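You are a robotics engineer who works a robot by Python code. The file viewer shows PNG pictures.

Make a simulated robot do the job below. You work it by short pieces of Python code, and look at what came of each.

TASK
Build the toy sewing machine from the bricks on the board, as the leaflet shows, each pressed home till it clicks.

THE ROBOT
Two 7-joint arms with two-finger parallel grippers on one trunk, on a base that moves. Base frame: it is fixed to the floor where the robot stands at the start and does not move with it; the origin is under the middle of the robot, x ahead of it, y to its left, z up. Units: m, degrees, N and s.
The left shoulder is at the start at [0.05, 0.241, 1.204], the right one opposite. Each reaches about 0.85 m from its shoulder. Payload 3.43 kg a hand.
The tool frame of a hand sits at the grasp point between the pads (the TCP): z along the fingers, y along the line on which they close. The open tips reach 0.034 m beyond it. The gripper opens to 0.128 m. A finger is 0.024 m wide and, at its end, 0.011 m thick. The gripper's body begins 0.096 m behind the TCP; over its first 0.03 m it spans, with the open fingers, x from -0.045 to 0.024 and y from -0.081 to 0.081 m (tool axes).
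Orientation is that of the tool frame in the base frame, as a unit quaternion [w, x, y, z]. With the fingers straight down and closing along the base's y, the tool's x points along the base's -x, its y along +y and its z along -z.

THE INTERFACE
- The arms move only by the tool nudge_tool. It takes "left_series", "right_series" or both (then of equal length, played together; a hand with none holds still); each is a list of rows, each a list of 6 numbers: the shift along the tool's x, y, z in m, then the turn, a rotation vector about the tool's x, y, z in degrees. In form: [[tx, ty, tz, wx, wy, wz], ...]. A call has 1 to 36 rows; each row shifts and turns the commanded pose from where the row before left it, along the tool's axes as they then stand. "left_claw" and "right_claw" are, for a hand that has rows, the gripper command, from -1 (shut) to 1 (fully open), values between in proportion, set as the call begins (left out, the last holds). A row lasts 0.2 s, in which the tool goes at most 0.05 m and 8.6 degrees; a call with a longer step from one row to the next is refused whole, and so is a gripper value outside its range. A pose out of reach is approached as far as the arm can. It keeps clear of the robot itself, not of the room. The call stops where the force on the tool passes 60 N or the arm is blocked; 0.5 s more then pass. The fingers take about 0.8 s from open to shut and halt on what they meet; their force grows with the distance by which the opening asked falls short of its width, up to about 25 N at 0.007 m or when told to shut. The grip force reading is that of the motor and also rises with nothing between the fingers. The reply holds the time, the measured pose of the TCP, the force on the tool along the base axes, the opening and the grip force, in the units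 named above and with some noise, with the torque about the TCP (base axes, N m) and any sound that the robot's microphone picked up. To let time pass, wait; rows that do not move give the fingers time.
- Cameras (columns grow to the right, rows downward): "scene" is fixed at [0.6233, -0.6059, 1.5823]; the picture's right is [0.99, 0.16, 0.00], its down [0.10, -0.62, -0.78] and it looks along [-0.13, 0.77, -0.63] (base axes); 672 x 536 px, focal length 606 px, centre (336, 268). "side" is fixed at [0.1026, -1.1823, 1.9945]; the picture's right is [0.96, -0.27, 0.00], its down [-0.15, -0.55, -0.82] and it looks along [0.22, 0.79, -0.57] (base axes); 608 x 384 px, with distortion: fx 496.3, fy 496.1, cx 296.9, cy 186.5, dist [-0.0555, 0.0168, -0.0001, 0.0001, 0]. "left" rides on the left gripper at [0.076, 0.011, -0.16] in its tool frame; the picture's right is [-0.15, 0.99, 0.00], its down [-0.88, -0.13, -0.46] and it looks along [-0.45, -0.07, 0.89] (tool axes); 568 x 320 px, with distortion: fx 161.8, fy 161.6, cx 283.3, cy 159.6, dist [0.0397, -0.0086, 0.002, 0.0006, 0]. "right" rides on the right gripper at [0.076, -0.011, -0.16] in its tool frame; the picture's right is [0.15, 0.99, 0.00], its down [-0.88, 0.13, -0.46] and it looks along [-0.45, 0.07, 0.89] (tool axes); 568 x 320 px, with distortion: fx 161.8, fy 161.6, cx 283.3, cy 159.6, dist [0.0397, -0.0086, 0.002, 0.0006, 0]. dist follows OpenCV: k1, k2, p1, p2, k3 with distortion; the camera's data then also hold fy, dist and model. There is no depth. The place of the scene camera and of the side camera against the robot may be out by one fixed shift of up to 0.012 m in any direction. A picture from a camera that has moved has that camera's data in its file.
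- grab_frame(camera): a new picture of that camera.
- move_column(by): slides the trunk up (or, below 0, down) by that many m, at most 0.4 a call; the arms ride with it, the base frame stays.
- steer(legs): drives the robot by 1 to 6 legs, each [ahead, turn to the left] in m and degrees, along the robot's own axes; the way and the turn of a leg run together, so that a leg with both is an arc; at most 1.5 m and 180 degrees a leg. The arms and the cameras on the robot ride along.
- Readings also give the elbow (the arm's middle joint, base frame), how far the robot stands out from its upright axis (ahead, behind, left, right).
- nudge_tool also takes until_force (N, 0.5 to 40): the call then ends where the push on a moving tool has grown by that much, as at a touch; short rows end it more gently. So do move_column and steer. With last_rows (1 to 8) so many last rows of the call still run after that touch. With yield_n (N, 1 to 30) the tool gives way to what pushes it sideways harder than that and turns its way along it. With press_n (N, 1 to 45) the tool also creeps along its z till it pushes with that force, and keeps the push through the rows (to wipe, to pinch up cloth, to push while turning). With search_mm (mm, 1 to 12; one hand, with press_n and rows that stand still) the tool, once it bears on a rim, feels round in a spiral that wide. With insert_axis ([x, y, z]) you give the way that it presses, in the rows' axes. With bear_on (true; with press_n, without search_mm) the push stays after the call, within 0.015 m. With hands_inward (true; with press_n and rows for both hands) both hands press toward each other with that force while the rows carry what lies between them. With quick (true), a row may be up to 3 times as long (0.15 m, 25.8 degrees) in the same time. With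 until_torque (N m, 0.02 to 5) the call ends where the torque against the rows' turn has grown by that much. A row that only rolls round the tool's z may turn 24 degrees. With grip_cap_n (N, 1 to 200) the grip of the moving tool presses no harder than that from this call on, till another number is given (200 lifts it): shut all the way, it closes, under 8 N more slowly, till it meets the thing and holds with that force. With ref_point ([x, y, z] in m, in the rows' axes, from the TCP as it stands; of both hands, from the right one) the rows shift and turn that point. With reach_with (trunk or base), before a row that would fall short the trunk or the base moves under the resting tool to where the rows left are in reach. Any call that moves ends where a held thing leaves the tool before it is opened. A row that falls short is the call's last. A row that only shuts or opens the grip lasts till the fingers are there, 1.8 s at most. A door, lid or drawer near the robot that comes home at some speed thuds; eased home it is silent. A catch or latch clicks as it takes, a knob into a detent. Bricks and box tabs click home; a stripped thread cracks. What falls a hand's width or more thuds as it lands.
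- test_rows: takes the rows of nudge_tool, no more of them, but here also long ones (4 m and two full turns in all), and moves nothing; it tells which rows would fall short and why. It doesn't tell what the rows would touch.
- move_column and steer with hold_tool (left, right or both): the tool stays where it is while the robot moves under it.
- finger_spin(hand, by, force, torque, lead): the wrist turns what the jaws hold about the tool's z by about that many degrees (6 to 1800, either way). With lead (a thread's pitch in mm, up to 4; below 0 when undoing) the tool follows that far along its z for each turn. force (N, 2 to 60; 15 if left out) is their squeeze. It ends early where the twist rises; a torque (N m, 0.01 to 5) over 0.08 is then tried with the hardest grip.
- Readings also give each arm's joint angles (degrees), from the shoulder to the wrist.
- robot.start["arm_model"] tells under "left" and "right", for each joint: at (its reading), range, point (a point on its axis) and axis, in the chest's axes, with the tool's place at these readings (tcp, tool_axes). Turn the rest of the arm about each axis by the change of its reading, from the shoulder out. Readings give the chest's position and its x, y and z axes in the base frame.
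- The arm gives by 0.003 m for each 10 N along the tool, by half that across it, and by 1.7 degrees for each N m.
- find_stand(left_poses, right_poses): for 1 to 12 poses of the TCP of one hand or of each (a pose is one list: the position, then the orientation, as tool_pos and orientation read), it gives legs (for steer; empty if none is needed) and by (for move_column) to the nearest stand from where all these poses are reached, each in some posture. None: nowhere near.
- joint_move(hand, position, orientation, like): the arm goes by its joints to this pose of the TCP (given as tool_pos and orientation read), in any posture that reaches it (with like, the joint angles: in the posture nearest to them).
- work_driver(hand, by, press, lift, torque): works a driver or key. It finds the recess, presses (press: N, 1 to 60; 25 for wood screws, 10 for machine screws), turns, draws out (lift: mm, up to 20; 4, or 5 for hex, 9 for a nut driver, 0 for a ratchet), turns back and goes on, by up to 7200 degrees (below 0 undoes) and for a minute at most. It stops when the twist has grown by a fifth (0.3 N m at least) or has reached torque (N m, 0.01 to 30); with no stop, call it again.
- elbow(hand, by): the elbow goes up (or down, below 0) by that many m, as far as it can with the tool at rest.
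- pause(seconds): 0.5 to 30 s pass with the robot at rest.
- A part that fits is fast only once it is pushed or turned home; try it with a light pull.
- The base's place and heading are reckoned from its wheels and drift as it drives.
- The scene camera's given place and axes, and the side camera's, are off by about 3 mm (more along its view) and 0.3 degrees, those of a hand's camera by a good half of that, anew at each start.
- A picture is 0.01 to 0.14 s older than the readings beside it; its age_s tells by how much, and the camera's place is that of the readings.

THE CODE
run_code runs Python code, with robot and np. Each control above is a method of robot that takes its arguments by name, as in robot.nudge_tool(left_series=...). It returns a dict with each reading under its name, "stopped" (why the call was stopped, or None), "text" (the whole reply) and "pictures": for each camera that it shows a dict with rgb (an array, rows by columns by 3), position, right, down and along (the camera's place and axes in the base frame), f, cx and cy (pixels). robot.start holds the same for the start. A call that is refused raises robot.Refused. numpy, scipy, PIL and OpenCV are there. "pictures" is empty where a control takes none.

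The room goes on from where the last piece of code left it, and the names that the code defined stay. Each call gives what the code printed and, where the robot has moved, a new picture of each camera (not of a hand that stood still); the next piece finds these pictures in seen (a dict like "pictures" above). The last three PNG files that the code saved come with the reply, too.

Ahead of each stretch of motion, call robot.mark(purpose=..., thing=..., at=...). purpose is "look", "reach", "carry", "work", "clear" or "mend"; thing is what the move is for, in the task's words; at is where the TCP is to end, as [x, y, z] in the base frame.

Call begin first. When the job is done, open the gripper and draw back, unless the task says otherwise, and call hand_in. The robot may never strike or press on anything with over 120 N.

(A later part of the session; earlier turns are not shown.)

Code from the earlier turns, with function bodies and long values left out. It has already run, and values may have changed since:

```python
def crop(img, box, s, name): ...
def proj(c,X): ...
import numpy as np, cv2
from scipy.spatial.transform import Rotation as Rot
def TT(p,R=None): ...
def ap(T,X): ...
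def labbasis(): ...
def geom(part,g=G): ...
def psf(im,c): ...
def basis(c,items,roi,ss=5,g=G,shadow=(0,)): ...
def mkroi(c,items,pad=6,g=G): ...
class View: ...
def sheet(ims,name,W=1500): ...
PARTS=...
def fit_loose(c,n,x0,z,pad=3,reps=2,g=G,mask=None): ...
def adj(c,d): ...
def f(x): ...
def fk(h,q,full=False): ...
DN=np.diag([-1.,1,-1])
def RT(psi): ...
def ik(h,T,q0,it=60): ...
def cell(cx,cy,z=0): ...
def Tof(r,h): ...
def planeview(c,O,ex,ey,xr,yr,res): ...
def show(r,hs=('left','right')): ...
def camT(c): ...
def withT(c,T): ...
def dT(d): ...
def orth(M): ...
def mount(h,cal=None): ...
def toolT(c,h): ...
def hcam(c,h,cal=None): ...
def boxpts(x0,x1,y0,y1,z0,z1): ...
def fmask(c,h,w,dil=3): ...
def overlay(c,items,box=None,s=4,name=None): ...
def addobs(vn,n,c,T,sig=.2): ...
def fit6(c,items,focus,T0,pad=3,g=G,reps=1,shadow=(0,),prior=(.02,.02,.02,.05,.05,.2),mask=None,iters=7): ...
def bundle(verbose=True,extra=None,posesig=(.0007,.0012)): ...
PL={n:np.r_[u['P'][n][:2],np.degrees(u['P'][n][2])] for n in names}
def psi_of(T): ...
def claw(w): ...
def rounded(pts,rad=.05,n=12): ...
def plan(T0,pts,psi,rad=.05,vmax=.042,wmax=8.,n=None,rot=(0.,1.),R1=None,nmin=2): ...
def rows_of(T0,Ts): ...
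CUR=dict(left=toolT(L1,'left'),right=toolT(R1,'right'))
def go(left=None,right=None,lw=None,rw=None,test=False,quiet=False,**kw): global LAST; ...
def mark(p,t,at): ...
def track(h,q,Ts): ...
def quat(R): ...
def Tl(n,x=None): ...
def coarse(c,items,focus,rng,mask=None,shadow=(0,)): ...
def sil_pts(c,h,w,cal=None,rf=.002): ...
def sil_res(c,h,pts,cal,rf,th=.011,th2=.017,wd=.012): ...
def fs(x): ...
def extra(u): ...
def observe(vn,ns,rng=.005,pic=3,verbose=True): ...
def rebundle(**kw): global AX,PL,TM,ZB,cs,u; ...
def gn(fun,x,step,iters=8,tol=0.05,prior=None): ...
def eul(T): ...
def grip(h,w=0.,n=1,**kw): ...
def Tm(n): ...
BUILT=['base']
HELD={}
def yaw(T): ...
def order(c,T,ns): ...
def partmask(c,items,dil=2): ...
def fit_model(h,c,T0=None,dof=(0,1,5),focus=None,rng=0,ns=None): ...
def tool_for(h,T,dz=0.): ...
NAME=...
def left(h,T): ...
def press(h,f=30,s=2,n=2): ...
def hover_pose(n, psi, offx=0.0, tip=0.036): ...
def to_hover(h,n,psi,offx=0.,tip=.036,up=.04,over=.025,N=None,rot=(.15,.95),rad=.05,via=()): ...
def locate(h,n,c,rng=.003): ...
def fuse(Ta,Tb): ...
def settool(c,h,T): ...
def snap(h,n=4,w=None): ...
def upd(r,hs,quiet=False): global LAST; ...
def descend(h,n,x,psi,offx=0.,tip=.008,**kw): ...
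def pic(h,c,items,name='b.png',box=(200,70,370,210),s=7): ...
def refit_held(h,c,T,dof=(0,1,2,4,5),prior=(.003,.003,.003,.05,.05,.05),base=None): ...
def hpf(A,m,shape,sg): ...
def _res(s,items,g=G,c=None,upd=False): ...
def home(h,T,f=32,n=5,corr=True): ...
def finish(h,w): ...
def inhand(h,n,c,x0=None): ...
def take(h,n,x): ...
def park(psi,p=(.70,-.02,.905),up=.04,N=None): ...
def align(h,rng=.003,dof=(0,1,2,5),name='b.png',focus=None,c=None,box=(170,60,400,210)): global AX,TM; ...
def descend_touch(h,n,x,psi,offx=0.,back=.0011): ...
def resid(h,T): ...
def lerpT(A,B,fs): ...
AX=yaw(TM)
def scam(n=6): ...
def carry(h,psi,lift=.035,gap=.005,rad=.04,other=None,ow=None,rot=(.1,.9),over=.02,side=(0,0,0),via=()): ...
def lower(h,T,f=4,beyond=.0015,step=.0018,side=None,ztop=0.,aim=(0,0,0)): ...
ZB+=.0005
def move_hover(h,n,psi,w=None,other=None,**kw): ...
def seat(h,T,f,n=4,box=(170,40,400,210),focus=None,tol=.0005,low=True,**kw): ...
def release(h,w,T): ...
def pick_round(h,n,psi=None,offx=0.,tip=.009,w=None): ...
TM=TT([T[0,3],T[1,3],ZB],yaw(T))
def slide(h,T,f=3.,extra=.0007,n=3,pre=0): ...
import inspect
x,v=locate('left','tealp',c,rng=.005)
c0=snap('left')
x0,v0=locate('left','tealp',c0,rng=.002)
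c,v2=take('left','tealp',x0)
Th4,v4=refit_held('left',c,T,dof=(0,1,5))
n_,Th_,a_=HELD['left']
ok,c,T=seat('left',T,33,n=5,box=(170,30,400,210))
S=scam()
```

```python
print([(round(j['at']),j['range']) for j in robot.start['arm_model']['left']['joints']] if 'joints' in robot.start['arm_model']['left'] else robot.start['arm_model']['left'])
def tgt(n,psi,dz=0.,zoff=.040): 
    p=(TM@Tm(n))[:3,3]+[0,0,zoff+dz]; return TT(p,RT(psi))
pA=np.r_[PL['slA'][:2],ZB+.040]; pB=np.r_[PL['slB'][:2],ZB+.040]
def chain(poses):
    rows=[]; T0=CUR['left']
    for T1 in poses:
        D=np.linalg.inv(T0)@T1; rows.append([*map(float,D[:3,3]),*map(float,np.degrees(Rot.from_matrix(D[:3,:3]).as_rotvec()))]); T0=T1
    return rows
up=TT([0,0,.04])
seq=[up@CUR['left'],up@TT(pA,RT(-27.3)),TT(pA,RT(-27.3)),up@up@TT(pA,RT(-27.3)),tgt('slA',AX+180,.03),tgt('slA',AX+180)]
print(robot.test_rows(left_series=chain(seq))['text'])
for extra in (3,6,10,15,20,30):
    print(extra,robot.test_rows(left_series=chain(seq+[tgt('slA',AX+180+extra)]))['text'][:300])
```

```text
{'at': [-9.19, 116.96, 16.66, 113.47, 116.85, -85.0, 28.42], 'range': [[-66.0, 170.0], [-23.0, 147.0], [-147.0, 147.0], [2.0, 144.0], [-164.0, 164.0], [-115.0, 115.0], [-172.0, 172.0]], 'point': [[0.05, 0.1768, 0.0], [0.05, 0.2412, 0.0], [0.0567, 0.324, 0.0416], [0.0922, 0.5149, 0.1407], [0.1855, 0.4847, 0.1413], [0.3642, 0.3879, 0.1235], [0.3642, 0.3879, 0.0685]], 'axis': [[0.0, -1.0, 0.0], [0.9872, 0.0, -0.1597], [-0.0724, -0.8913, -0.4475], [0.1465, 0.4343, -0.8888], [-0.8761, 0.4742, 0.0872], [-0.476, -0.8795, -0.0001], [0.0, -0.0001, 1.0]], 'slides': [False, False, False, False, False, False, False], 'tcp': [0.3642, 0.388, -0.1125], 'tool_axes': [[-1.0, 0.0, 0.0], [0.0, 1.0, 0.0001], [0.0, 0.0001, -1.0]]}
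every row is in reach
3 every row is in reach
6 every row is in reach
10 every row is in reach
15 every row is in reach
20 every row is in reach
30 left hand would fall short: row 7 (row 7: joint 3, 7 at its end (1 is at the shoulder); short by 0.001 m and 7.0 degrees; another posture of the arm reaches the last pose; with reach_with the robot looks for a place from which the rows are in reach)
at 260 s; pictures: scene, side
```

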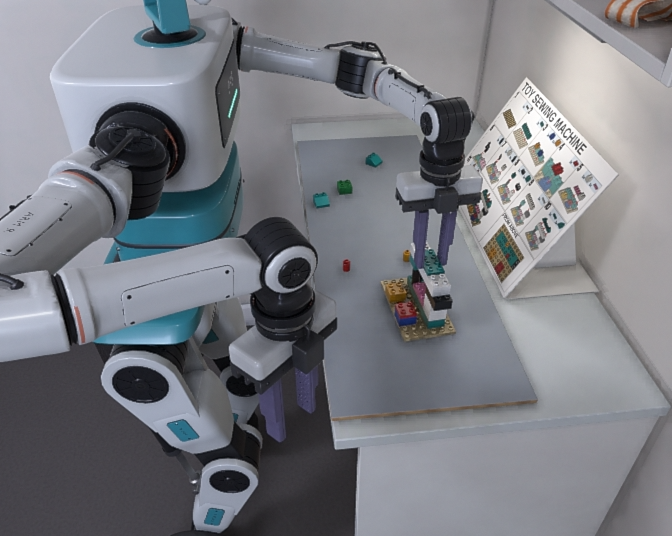

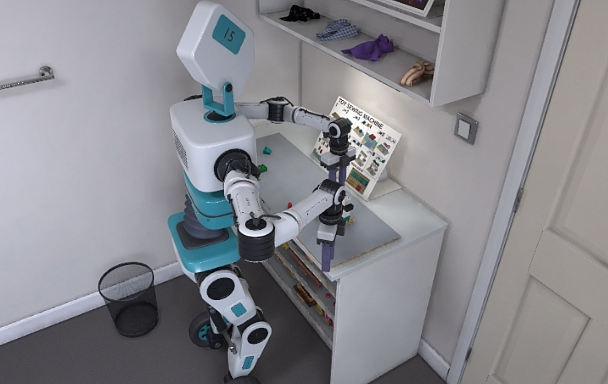

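```python
finish('left',.044)
move_hover('left','slB',PL['slB'][2],offx=-.002,up=.034,over=.025,tip=.034,rad=[.016,.05])
c=snap('left'); x,v=locate('left','slB',c,rng=.005)
sheet([v.pic(6)],'a.png')
```

```text
t 261.0 stopped: None
  left [0.651  0.234  0.9465] [  0.36  -0.33 -69.  ] F [-1.1, 0.7, 3.4] M [-0.02, -0.11, 0.03] w 0.0308 24.9 q [ 80   0 -79  72  77 -97  -8]
t 261.9 stopped: None
  left [0.651  0.235  0.9455] [  0.16   0.03 -69.02] F [-0.1, 0.2, -1.0] M [-0.03, 0.01, -0.02] w 0.0439 0.0 q [ 80  -1 -79  72  77 -97  -8]
14 rows: every row is in reach
t 265.1 stopped: None
  left [0.3966 0.5464 0.8769] [  0.05   0.19 -64.21] F [0.3, -0.4, -0.3] M [0.02, 0.01, -0.01] w 0.0439 0.0 q [ 57  80 -77 140  71 -82 -13]
  aim [0.3974 0.5477 0.8763]
located slB [  0.3976   0.5451 -63.7235] vs [-0.7 -0.9  0.2] rms 4.8
at 265 s; pictures: scene, left, side, a.png
```

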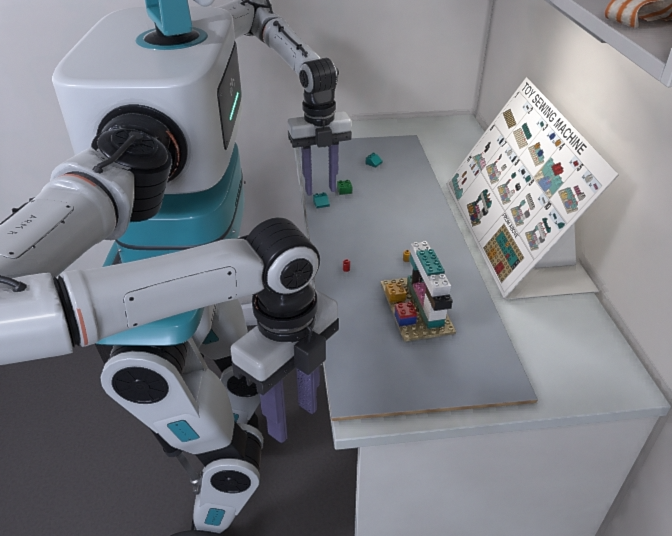

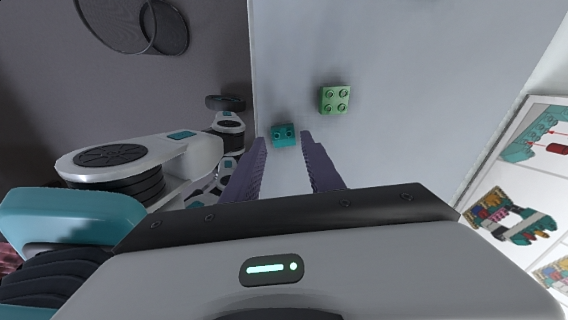

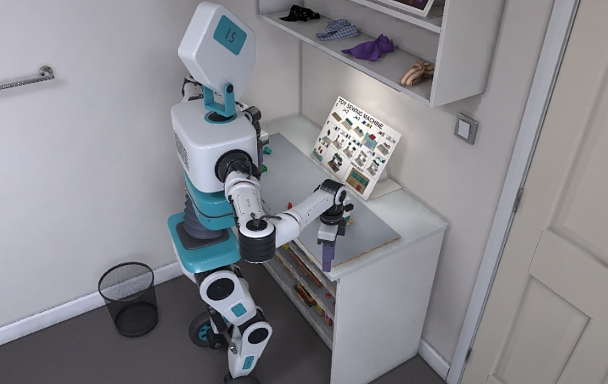

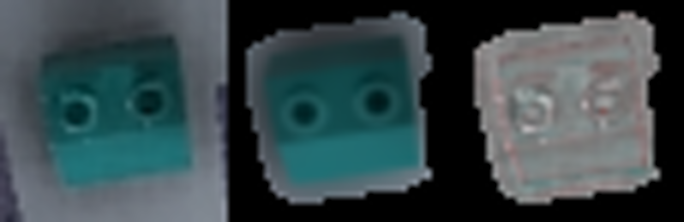

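```python
descend('left','slB',x,x[2],offx=-.0015,tip=.0055)
c0=snap('left'); x0,v0=locate('left','slB',c0,rng=.002)
c,v2=take('left','slB',x0)
sheet([v0.pic(6),v2.pic(6)],'a.png')
print('before closing',(ap(np.linalg.inv(c0['tool']),[*x0[:2],ZB])*1000).round(2), x0[2]-psi_of(c0['tool']))
def showheld(h='left'): print('held now',(HELD[h][1][:3,3]*1000).round(2),Rot.from_matrix(DN@HELD[h][1][:3,:3]).as_euler('xyz',degrees=True).round(2))
showheld()
```

```text
t 266.4 stopped: None
  left [0.3978 0.5466 0.8489] [ -0.23  -0.2  -63.7 ] F [0.3, 0.0, 0.2] M [0.03, 0.01, 0.03] w 0.0439 0.0 q [ 53  78 -80 138  66 -78 -13]
  aim [0.397  0.5464 0.8478]
located slB [  0.3978   0.5447 -63.7532] vs [-0.5 -1.2  0.1] rms 5.1
t 267.5 stopped: None
  left [0.3979 0.5466 0.8488] [ -0.22  -0.2  -63.7 ] F [0.3, -0.2, -0.9] M [-0.01, 0.0, 0.03] w 0.031 25.2 q [ 53  78 -80 138  66 -78 -13]
in hand slB [-1.59  0.04 41.5 ] yaw seen 0.2 rms 5.7
before closing [-1.54 -0.7  41.61] -0.0474903247257501
held now [-1.59 -0.06 41.5 ] [ 0.22  0.2  -0.2 ]
at 268 s; pictures: scene, left, side, a.png
```

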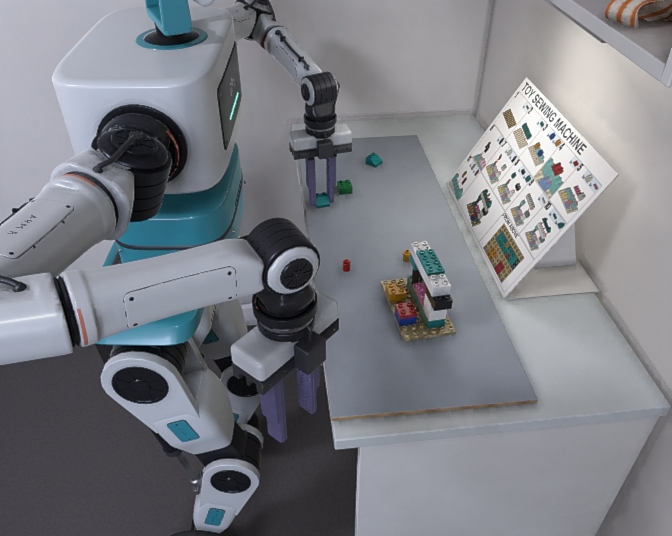

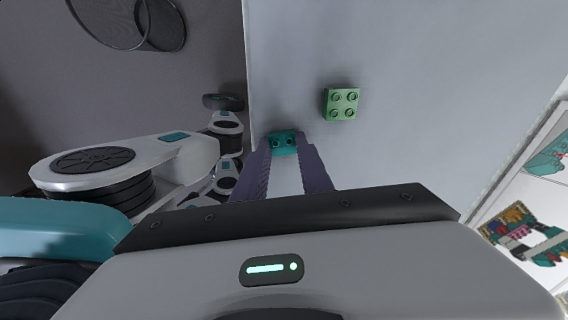

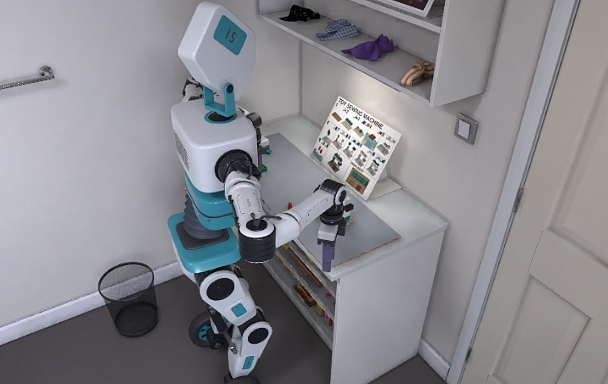

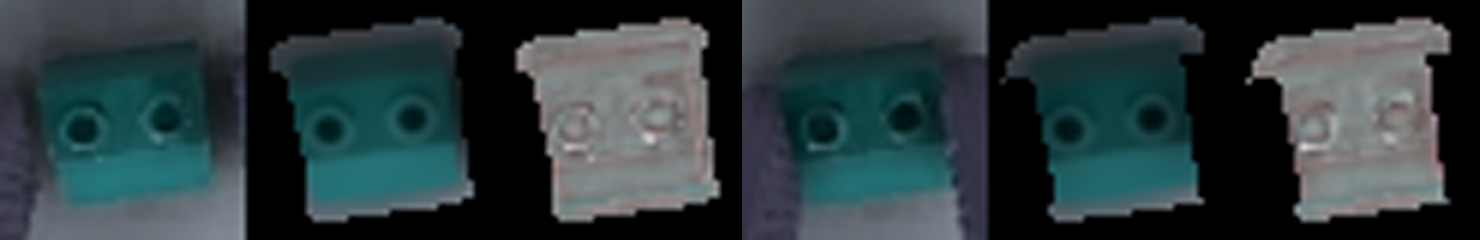

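```python
r=carry('left',AX,lift=.10,gap=.009,over=.02,rad=[.06,.025],side=(.0015,0,0))
c,T,v=align('left',rng=.005,box=(170,20,400,200))
showheld()
Th4,v4=refit_held('left',c,T,dof=(0,1,5))
Th5,v5=refit_held('left',c,T,dof=(0,1,2,4,5))
```

```text
19 rows: every row is in reach
t 271.6 stopped: None
  left [0.6702 0.1924 0.9636] [ -0.11  -0.33 -68.63] F [-0.2, 0.0, -0.1] M [0.01, 0.0, 0.01] w 0.0306 25.6 q [ 84 -10 -80  58  79 -96 -11]
  aim [0.6682 0.1891 0.9648] -68.92
model vs last [-0.04  0.92 -0.96] yaw -0.08 sd [0.02 0.02 0.08 0.39] rms 11.3
 left to go (tool axes, mm) [-0.73 -2.12 13.4 ] turn [0.11 0.13 0.37]
held now [-1.59 -0.06 41.5 ] [ 0.22  0.2  -0.2 ]
held [-1.77  0.03 41.5 ] rot [0.22 0.2  0.34] sd [0.07 0.09 5.83] 8.4
held [-3.72 -0.05 44.02] rot [ 0.19 -2.58  0.9 ] sd [0.23 0.08 0.54 4.39 4.65] 7.9
at 272 s; pictures: scene, left, side, b.png
```

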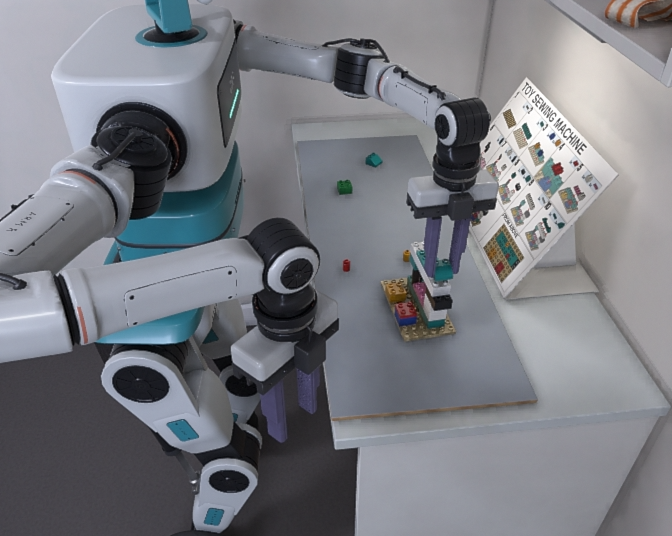

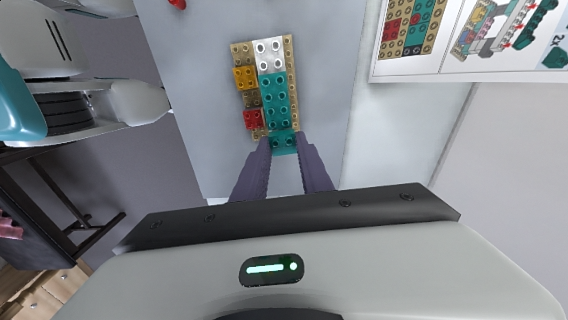

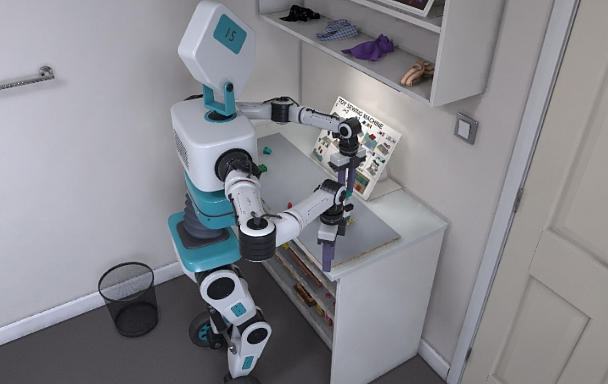

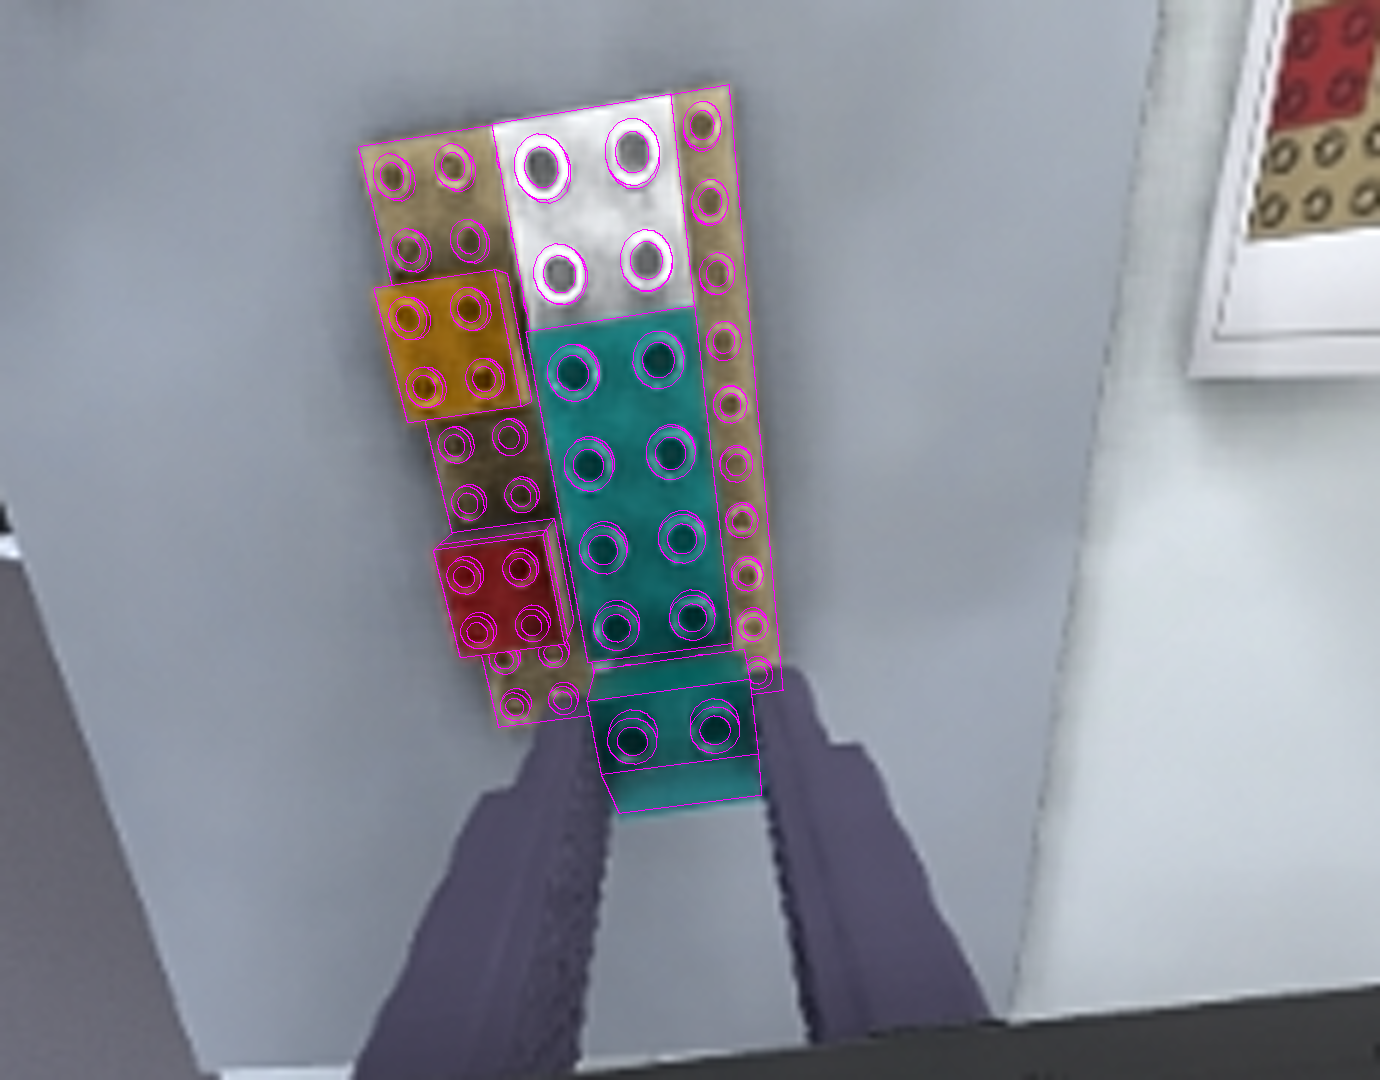

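```python
import types
fs=[k for k,v_ in globals().items() if isinstance(v_,(types.FunctionType,type)) and not k.startswith('_')]
print(fs)
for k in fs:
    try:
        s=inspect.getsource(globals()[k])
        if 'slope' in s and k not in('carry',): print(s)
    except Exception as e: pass
crop(c['rgb'],(255,115,315,170),16,'a.png')
```

```text
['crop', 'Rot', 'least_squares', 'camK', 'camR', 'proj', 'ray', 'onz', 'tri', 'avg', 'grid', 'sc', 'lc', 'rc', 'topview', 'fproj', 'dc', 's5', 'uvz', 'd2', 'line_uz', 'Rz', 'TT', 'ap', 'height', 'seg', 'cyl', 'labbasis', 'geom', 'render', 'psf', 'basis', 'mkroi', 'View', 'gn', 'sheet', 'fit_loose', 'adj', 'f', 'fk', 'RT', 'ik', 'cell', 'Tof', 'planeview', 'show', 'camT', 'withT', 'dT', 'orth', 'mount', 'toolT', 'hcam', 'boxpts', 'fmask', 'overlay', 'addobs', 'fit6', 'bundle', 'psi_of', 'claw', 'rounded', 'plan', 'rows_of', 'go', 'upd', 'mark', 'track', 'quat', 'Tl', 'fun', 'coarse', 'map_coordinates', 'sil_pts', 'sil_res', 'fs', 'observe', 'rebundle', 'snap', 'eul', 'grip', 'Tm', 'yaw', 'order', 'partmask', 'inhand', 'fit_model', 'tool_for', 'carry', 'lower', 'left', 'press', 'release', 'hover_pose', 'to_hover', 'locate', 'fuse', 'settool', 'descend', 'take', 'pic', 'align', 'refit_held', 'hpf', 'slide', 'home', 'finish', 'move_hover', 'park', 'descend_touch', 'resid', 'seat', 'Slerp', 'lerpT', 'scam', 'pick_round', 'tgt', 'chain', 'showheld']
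at 272 s; pictures: a.png
```

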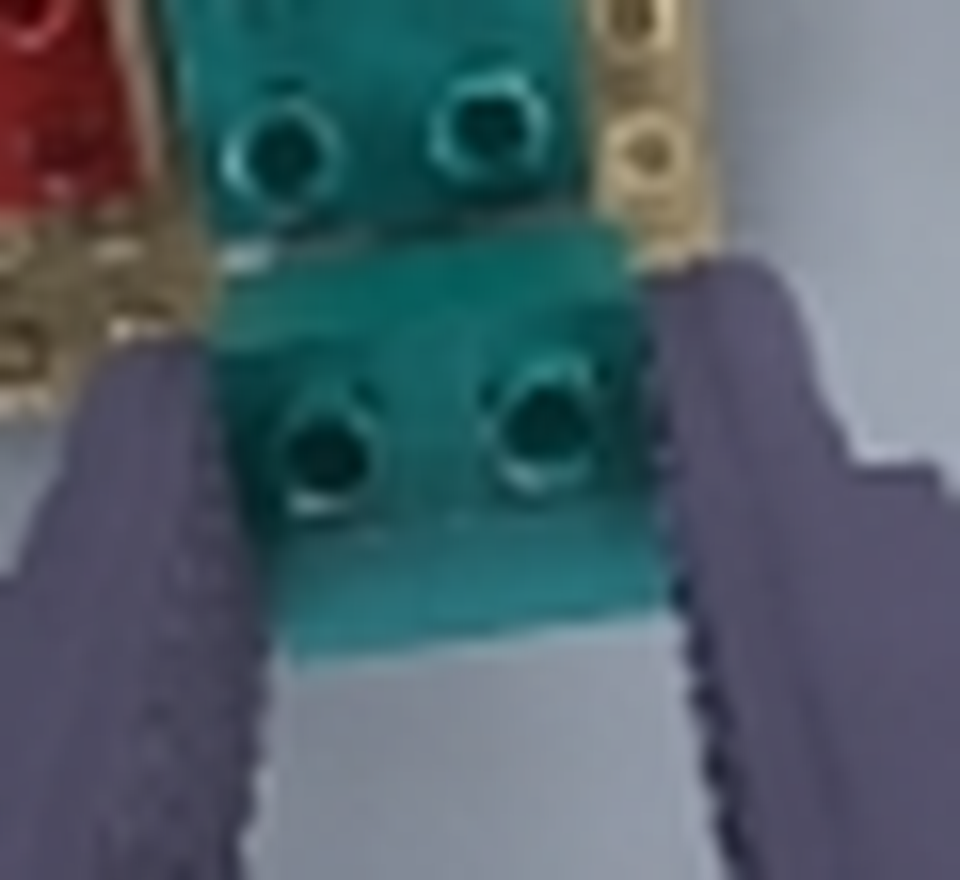

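```python
import dis
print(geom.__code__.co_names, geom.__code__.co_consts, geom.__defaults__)
g=geom(PARTS['slB']); print(type(g),len(g))
for e in g[:8] if isinstance(g,list) else g: print(e if not isinstance(e,(list,)) else (len(e),e[:2]))
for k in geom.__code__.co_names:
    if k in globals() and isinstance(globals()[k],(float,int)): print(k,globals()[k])
```

```text
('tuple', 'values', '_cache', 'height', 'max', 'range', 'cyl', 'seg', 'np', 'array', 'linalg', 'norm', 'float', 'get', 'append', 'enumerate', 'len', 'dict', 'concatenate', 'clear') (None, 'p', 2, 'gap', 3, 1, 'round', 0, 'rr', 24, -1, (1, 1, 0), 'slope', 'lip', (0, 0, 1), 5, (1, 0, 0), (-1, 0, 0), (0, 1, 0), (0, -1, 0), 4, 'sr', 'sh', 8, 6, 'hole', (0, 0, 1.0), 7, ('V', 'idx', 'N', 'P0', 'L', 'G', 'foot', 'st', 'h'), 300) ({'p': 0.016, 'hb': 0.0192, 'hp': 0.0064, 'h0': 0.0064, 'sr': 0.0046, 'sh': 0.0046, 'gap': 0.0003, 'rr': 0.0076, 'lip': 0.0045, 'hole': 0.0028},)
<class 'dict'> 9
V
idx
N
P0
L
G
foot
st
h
at 272 s; pictures: none, as the robot has not moved
```

```python
GP=geom.__defaults__[0]
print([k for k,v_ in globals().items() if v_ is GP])
for lip in (.0045,.0055,.0064,.0075,.0085,.0096):
    GP['lip']=lip; print('lip',lip)
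    Th4,v4=refit_held('left',c,T,dof=(0,1,5))
    Th5,v5=refit_held('left',c,T,dof=(0,1,2,4,5))
GP['lip']=.0045
```

```text
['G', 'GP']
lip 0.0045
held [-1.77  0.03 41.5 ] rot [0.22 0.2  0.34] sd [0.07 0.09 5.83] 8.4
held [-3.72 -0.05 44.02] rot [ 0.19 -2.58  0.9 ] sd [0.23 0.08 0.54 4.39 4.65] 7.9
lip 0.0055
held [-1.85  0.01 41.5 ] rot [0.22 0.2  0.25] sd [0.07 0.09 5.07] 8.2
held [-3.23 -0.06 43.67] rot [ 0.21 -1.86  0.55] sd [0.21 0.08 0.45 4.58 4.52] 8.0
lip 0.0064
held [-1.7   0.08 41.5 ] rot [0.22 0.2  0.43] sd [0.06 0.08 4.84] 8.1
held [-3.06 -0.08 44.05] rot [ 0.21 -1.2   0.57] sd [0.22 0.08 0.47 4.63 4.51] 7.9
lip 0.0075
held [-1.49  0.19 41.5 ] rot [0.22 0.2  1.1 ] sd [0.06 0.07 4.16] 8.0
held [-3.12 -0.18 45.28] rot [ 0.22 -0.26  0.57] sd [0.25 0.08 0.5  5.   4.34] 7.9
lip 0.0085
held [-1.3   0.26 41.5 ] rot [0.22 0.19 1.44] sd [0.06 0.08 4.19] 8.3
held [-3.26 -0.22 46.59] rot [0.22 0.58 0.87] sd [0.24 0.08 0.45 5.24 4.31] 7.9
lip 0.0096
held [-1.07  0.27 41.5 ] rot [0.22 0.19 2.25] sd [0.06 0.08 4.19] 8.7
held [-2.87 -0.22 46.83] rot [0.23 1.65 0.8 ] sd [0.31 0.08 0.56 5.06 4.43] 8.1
at 272 s; pictures: none, as the robot has not moved
```

```python
import cv2
m=c['mask']; print(m.dtype,m.shape,m[170,245],m[100,400])
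def slopemask(cx,h,Tp):
    cc=hcam(cx,h); P=np.array([[.001,-.022,.0192],[.001,.022,.0192],[.03,.022,.0],[.03,-.022,.0]]); uv=proj(cc,np.array([ap(Tp,p) for p in P]))
    mm=np.zeros(cx['mask'].shape,np.uint8); cv2.fillPoly(mm,[np.round(uv*16).astype(np.int32)],1,shift=4); return mm>0,uv
mm,uv=slopemask(c,'left',c['tool']@HELD['left'][1]); print(uv.round(1))
def refit_slope(h,c,T,dof=(0,1,5),bgon=True,w=None,Th=None,prior=(.003,.003,.003,.05,.05,.05)):
    n,Th0,a=HELD[h]; Th=Th0 if Th is None else Th; c2=dict(c); fm=fmask(c,h,c['w'],0); mm,_=slopemask(c,h,c['tool']@Th)
    c2['mask']=(fm|mm) if fm[170,245] else (fm&~mm)
    cc=hcam(c2,h); bg=[(PARTS[k],T@Tm(k)) for k in order(cc,T,BUILT)] if bgon else []
    st=np.array([.0004,.0004,.0006,.02,.015,.01])[list(dof)]
    for rep in range(2):
        def mk(x): d=np.zeros(6); d[list(dof)]=x; return bg+[(PARTS[n],c['tool']@Th@dT(d))]
        v=View(cc,mk(np.zeros(len(dof))),[len(bg)],pad=2 if bgon else 3)
        x,sd=gn(lambda x,up:v.res(mk(x),upd=up),np.zeros(len(dof)),st,iters=5,prior=np.array(prior)[list(dof)]); d=np.zeros(6); d[list(dof)]=x; Th=Th@dT(d)
    print('held',(Th[:3,3]*1000).round(2),'rot',Rot.from_matrix(DN@Th[:3,:3]).as_euler('xyz',degrees=True).round(2),'sd',(sd*1000).round(2),round(v.rms,1)); return Th,v
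Ta,va=refit_slope('left',c,T); Tb,vb=refit_slope('left',c,T,dof=(0,1,2,5))
Tc,vc=refit_slope('left',c0,T,bgon=False); Td,vd=refit_slope('left',c0,T,bgon=False,dof=(0,1,2,5))
sheet([va.pic(6),vc.pic(6)],'a.png')
```

```text
float32 (320, 568) 0.0 1.0
[[264.9 150.1]
 [301.3 145.4]
 [301.9 159.4]
 [270.4 163.3]]
Traceback (most recent call last):
  File "code99", line 17, in <module>
    Ta,va=refit_slope('left',c,T); Tb,vb=refit_slope('left',c,T,dof=(0,1,2,5))
          ~~~~~~~~~~~^^^^^^^^^^^^
  File "code99", line 9, in refit_slope
    c2['mask']=(fm|mm) if fm[170,245] else (fm&~mm)
                                            ~~^~~~
TypeError: ufunc 'bitwise_and' not supported for the input types, and the inputs could not be safely coerced to any supported types according to the casting rule ''safe''
at 272 s; pictures: none, as the robot has not moved
```

```python
def refit_slope(h,c,T,dof=(0,1,5),bgon=True,Th=None,prior=(.003,.003,.003,.05,.05,.05)):
    n,Th0,a=HELD[h]; Th=Th0 if Th is None else Th; c2=dict(c); fm=fmask(c,h,c['w'],0); mm,_=slopemask(c,h,c['tool']@Th)
    c2['mask']=(fm*(~mm)).astype(np.float32)
    cc=hcam(c2,h); bg=[(PARTS[k],T@Tm(k)) for k in order(cc,T,BUILT)] if bgon else []
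    st=np.array([.0004,.0004,.0006,.02,.015,.01])[list(dof)]
    for rep in range(2):
        def mk(x): d=np.zeros(6); d[list(dof)]=x; return bg+[(PARTS[n],c['tool']@Th@dT(d))]
        v=View(cc,mk(np.zeros(len(dof))),[len(bg)],pad=2 if bgon else 3)
        x,sd=gn(lambda x,up:v.res(mk(x),upd=up),np.zeros(len(dof)),st,iters=5,prior=np.array(prior)[list(dof)]); d=np.zeros(6); d[list(dof)]=x; Th=Th@dT(d)
    print('held',(Th[:3,3]*1000).round(2),'rot',Rot.from_matrix(DN@Th[:3,:3]).as_euler('xyz',degrees=True).round(2),'sd',(sd*1000).round(2),round(v.rms,1)); return Th,v
Ta,va=refit_slope('left',c,T); Tb,vb=refit_slope('left',c,T,dof=(0,1,2,5))
Tc,vc=refit_slope('left',c0,T,bgon=False); Td,vd=refit_slope('left',c0,T,bgon=False,dof=(0,1,2,5))
sheet([va.pic(6),vc.pic(6)],'a.png')
```

```text
held [-1.58  0.12 41.5 ] rot [0.22 0.2  0.55] sd [0.08 0.1  6.36] 8.9
held [-3.26 -0.2  46.18] rot [0.22 0.2  0.97] sd [0.29 0.11 0.71 6.6 ] 8.8
held [-1.46 -0.66 41.5 ] rot [0.22 0.2  0.26] sd [0.05 0.05 4.27] 5.4
held [-1.   -0.61 40.25] rot [0.22 0.2  0.04] sd [0.16 0.06 0.38 3.94] 5.4
at 272 s; pictures: a.png
```

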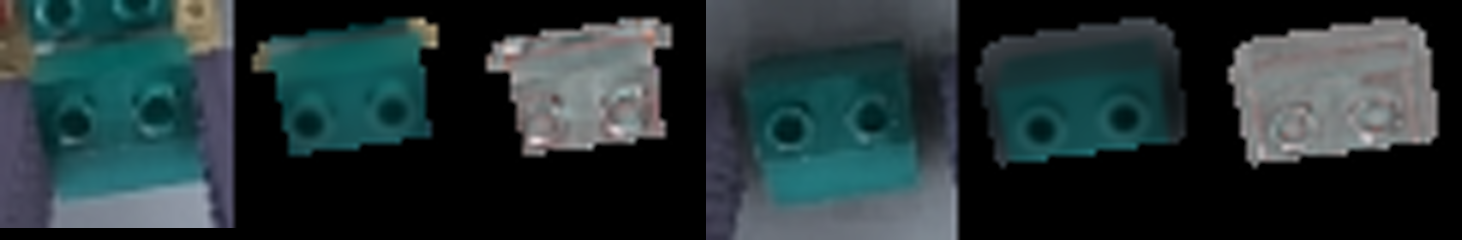

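```python
def setheld(h,x=None,y=None,dyaw=0.):
    n,Th,a=HELD[h]; Th=Th.copy()
    if x is not None: Th[0,3]=x
    if y is not None: Th[1,3]=y
    Th=Th@TT([0,0,0],dyaw); HELD[h]=(n,Th,a); showheld(h)
setheld('left',x=-.00155,y=-.00003,dyaw=.3)
def lower2(h,T,side,end=.2,f=4):
    """come down beside a neighbour: stand off by side till under its top edge, then close in at stud height"""
    Tg=tool_for(h,T); d=CUR[h][2,3]-Tg[2,3]; o=T[:3,:3]@np.array(side,float)
    zs=list(np.linspace(d,.008,max(1,int(np.ceil((d-.008)/.0035)))+1)[1:]); prof=[(z,1) for z in zs]+[(.0062,1),(.005,.45),(.0036,end),(.002,end),(.0003,end),(-.0015,end)]
    mark('work',NAME[HELD[h][0]],Tg[:3,3]); return go(**{h:[TT(o*k+[0,0,z])@Tg for z,k in prof]},until_force=f)
lower2('left',T,(.001,0,0))
c,T,v=align('left',rng=.003,box=(170,20,400,200))
S=scam(); crop(S['rgb'],(370,220,470,350),8,'a.png')
```

```text
held now [-1.55 -0.03 41.5 ] [0.22 0.2  0.1 ]
t 273.5 stopped: stopped in row 7 (left hand): the force on the tool changed by as much as was asked; the c
  left [0.6682 0.1898 0.9552] [ -0.07  -0.22 -69.06] F [0.8, 0.4, 0.6] M [0.0, 0.0, -0.02] w 0.0306 24.9 q [ 83 -10 -82  58  80 -94 -11]
model vs last [-0.44 -0.31 -0.2 ] yaw 0.05 sd [0.01 0.02 0.07 0.36] rms 11.1
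 left to go (tool axes, mm) [1.29 0.32 4.19] turn [0.15 0.02 0.19]
at 273 s; pictures: scene, left, side, b.png, a.png
```

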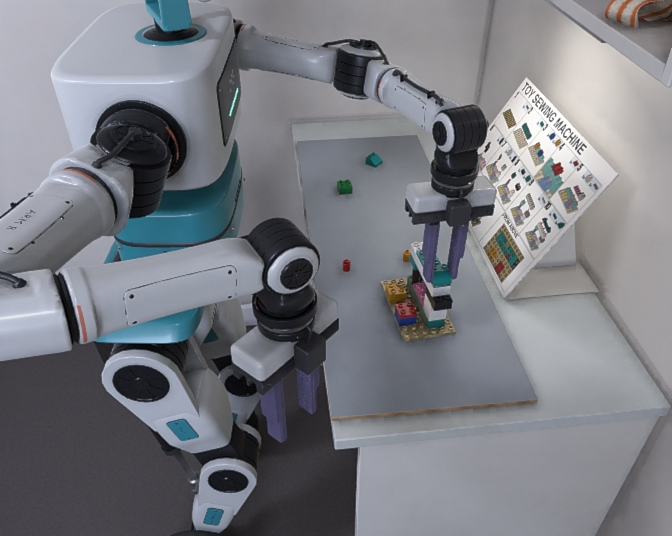

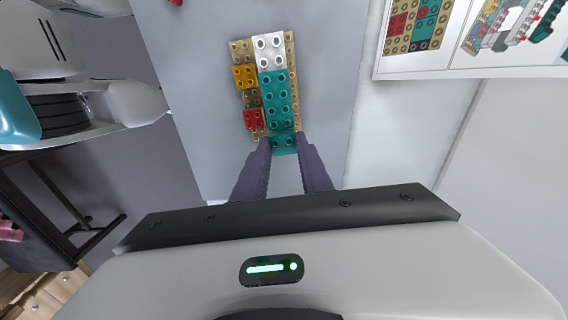

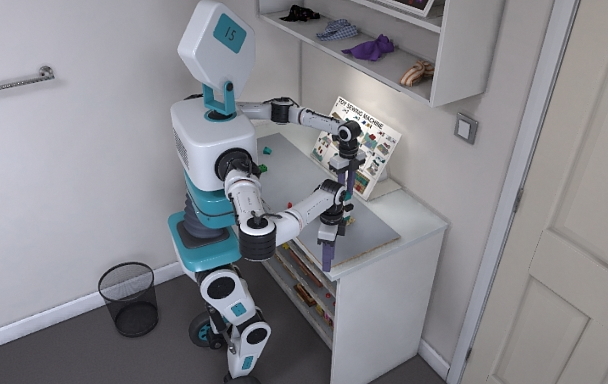

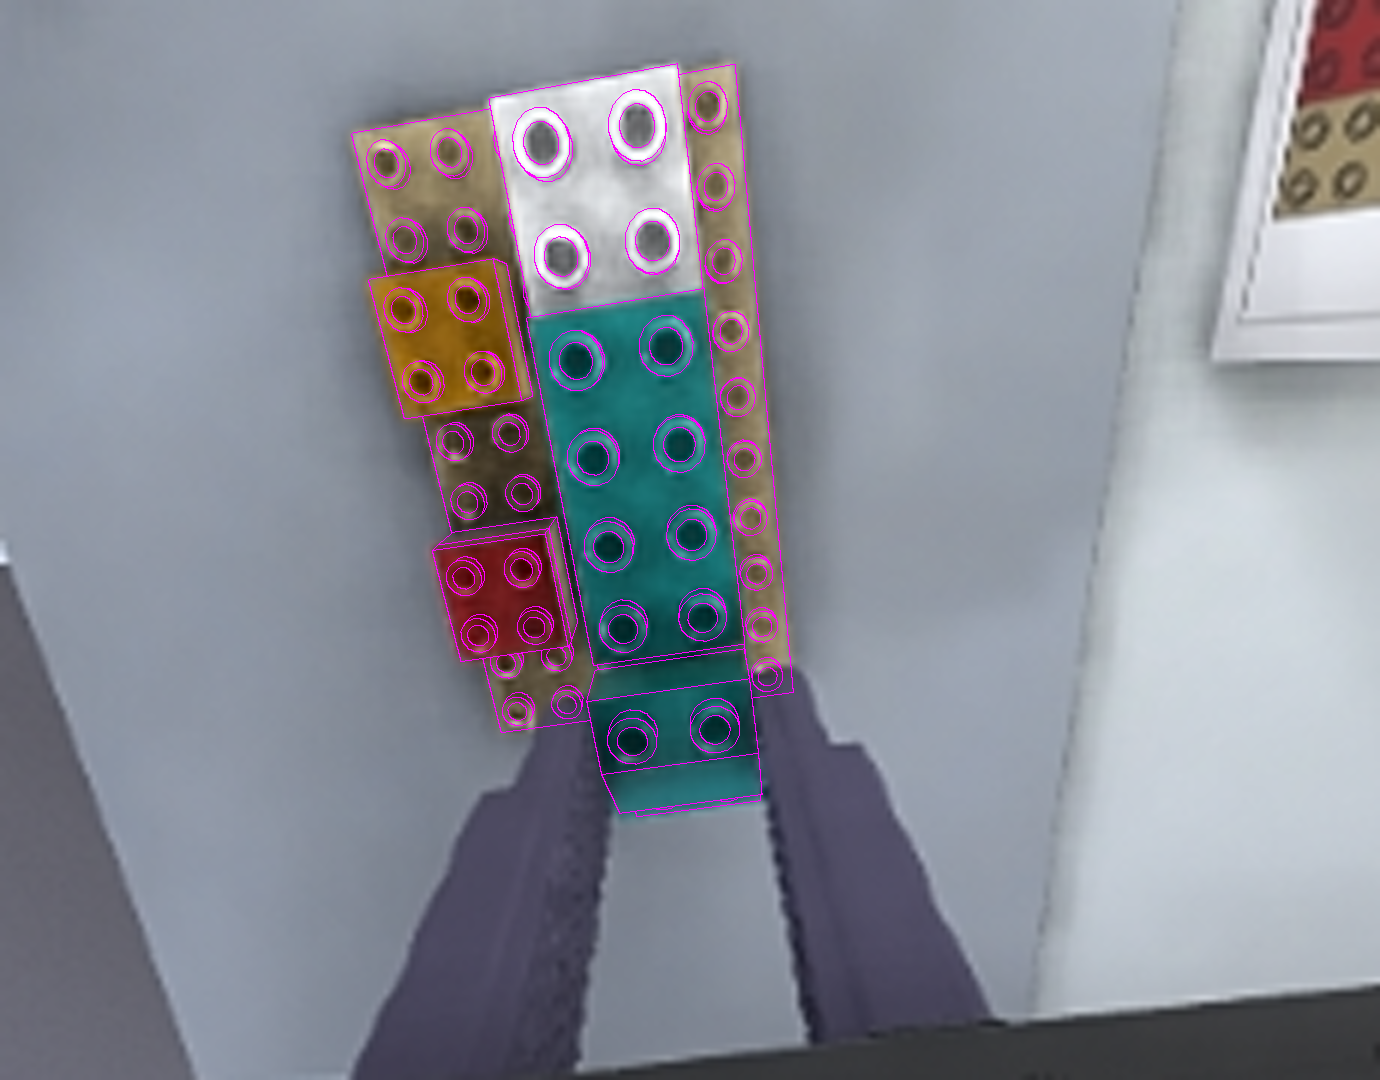

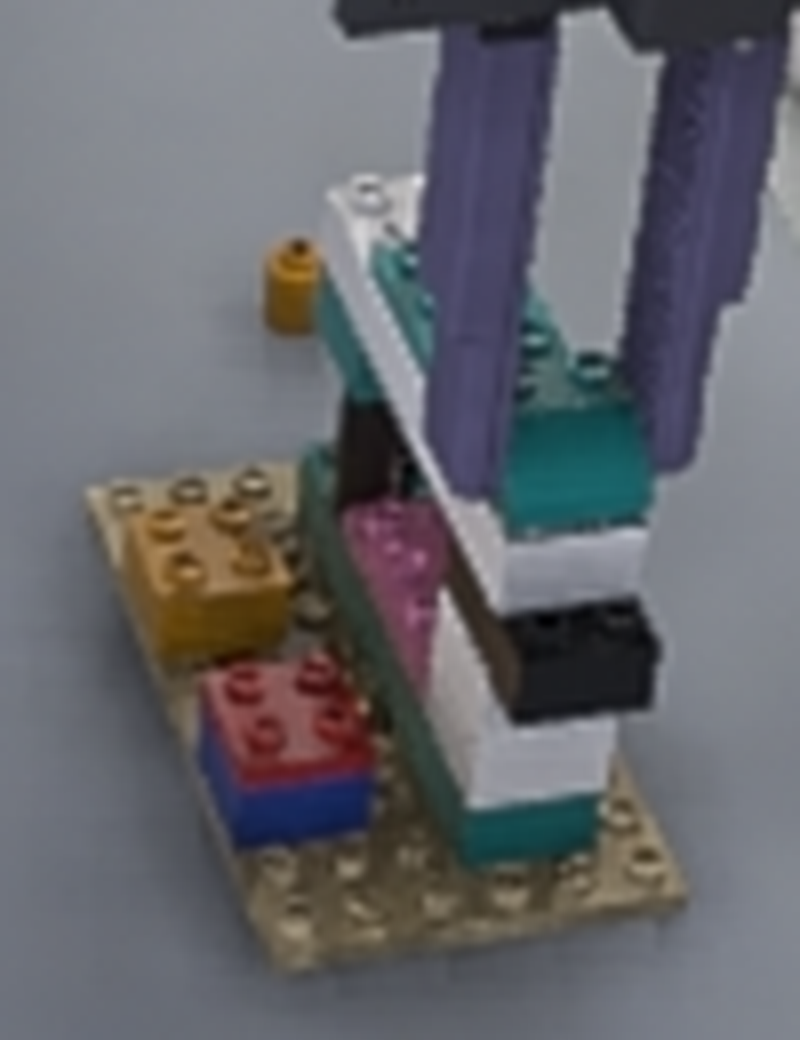

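```python
slide('left',T,extra=.0005)
ok,c,T=seat('left',T,22,n=4,box=(170,20,400,200),low=False); print(ok)
S=scam(); crop(S['rgb'],(370,220,470,350),8,'a.png')
```

```text
t 274.4 stopped: None
  left [0.6673 0.1902 0.9549] [ -0.24  -0.12 -69.47] F [-0.3, -1.2, 3.8] M [-0.05, -0.09, 0.04] w 0.0306 25.3 q [ 83 -11 -82  58  80 -94 -12]
model vs last [-0.64 -0.15 -0.52] yaw 0.02 sd [0.01 0.02 0.07 0.38] rms 11.0
 left to go (tool axes, mm) [1.24 0.94 4.15] turn [-0.03 -0.08 -0.24]
t 275.6 stopped: None
  left [0.6679 0.1932 0.9547] [ -0.27   0.05 -69.38] F [1.0, -1.5, 2.4] M [-0.07, -0.01, 0.03] w 0.0306 25.0 q [ 83 -10 -82  58  80 -94 -12]
model vs last [-1.7   0.63  0.2 ] yaw -0.12 sd [0.01 0.02 0.07 0.35] rms 10.8
 left to go (tool axes, mm) [ 0.36 -0.17  3.28] turn [-0.05 -0.25 -0.03]
t 276.6 stopped: None
  left [0.6683 0.192  0.9508] [ -0.09  -0.07 -69.41] F [0.7, 1.1, 21.9] M [0.02, 0.12, 0.0] w 0.0306 24.8 q [ 83 -10 -82  58  79 -94 -12]
 >> ['heard: click']
model vs last [ 1.27  0.13 -0.44] yaw -0.11 sd [0.01 0.02 0.06 0.34] rms 10.8
 left to go (tool axes, mm) [ 0.28 -0.11  0.04] turn [ 0.13 -0.13  0.05]
True
at 277 s; pictures: scene, left, side, b.png, a.png
```

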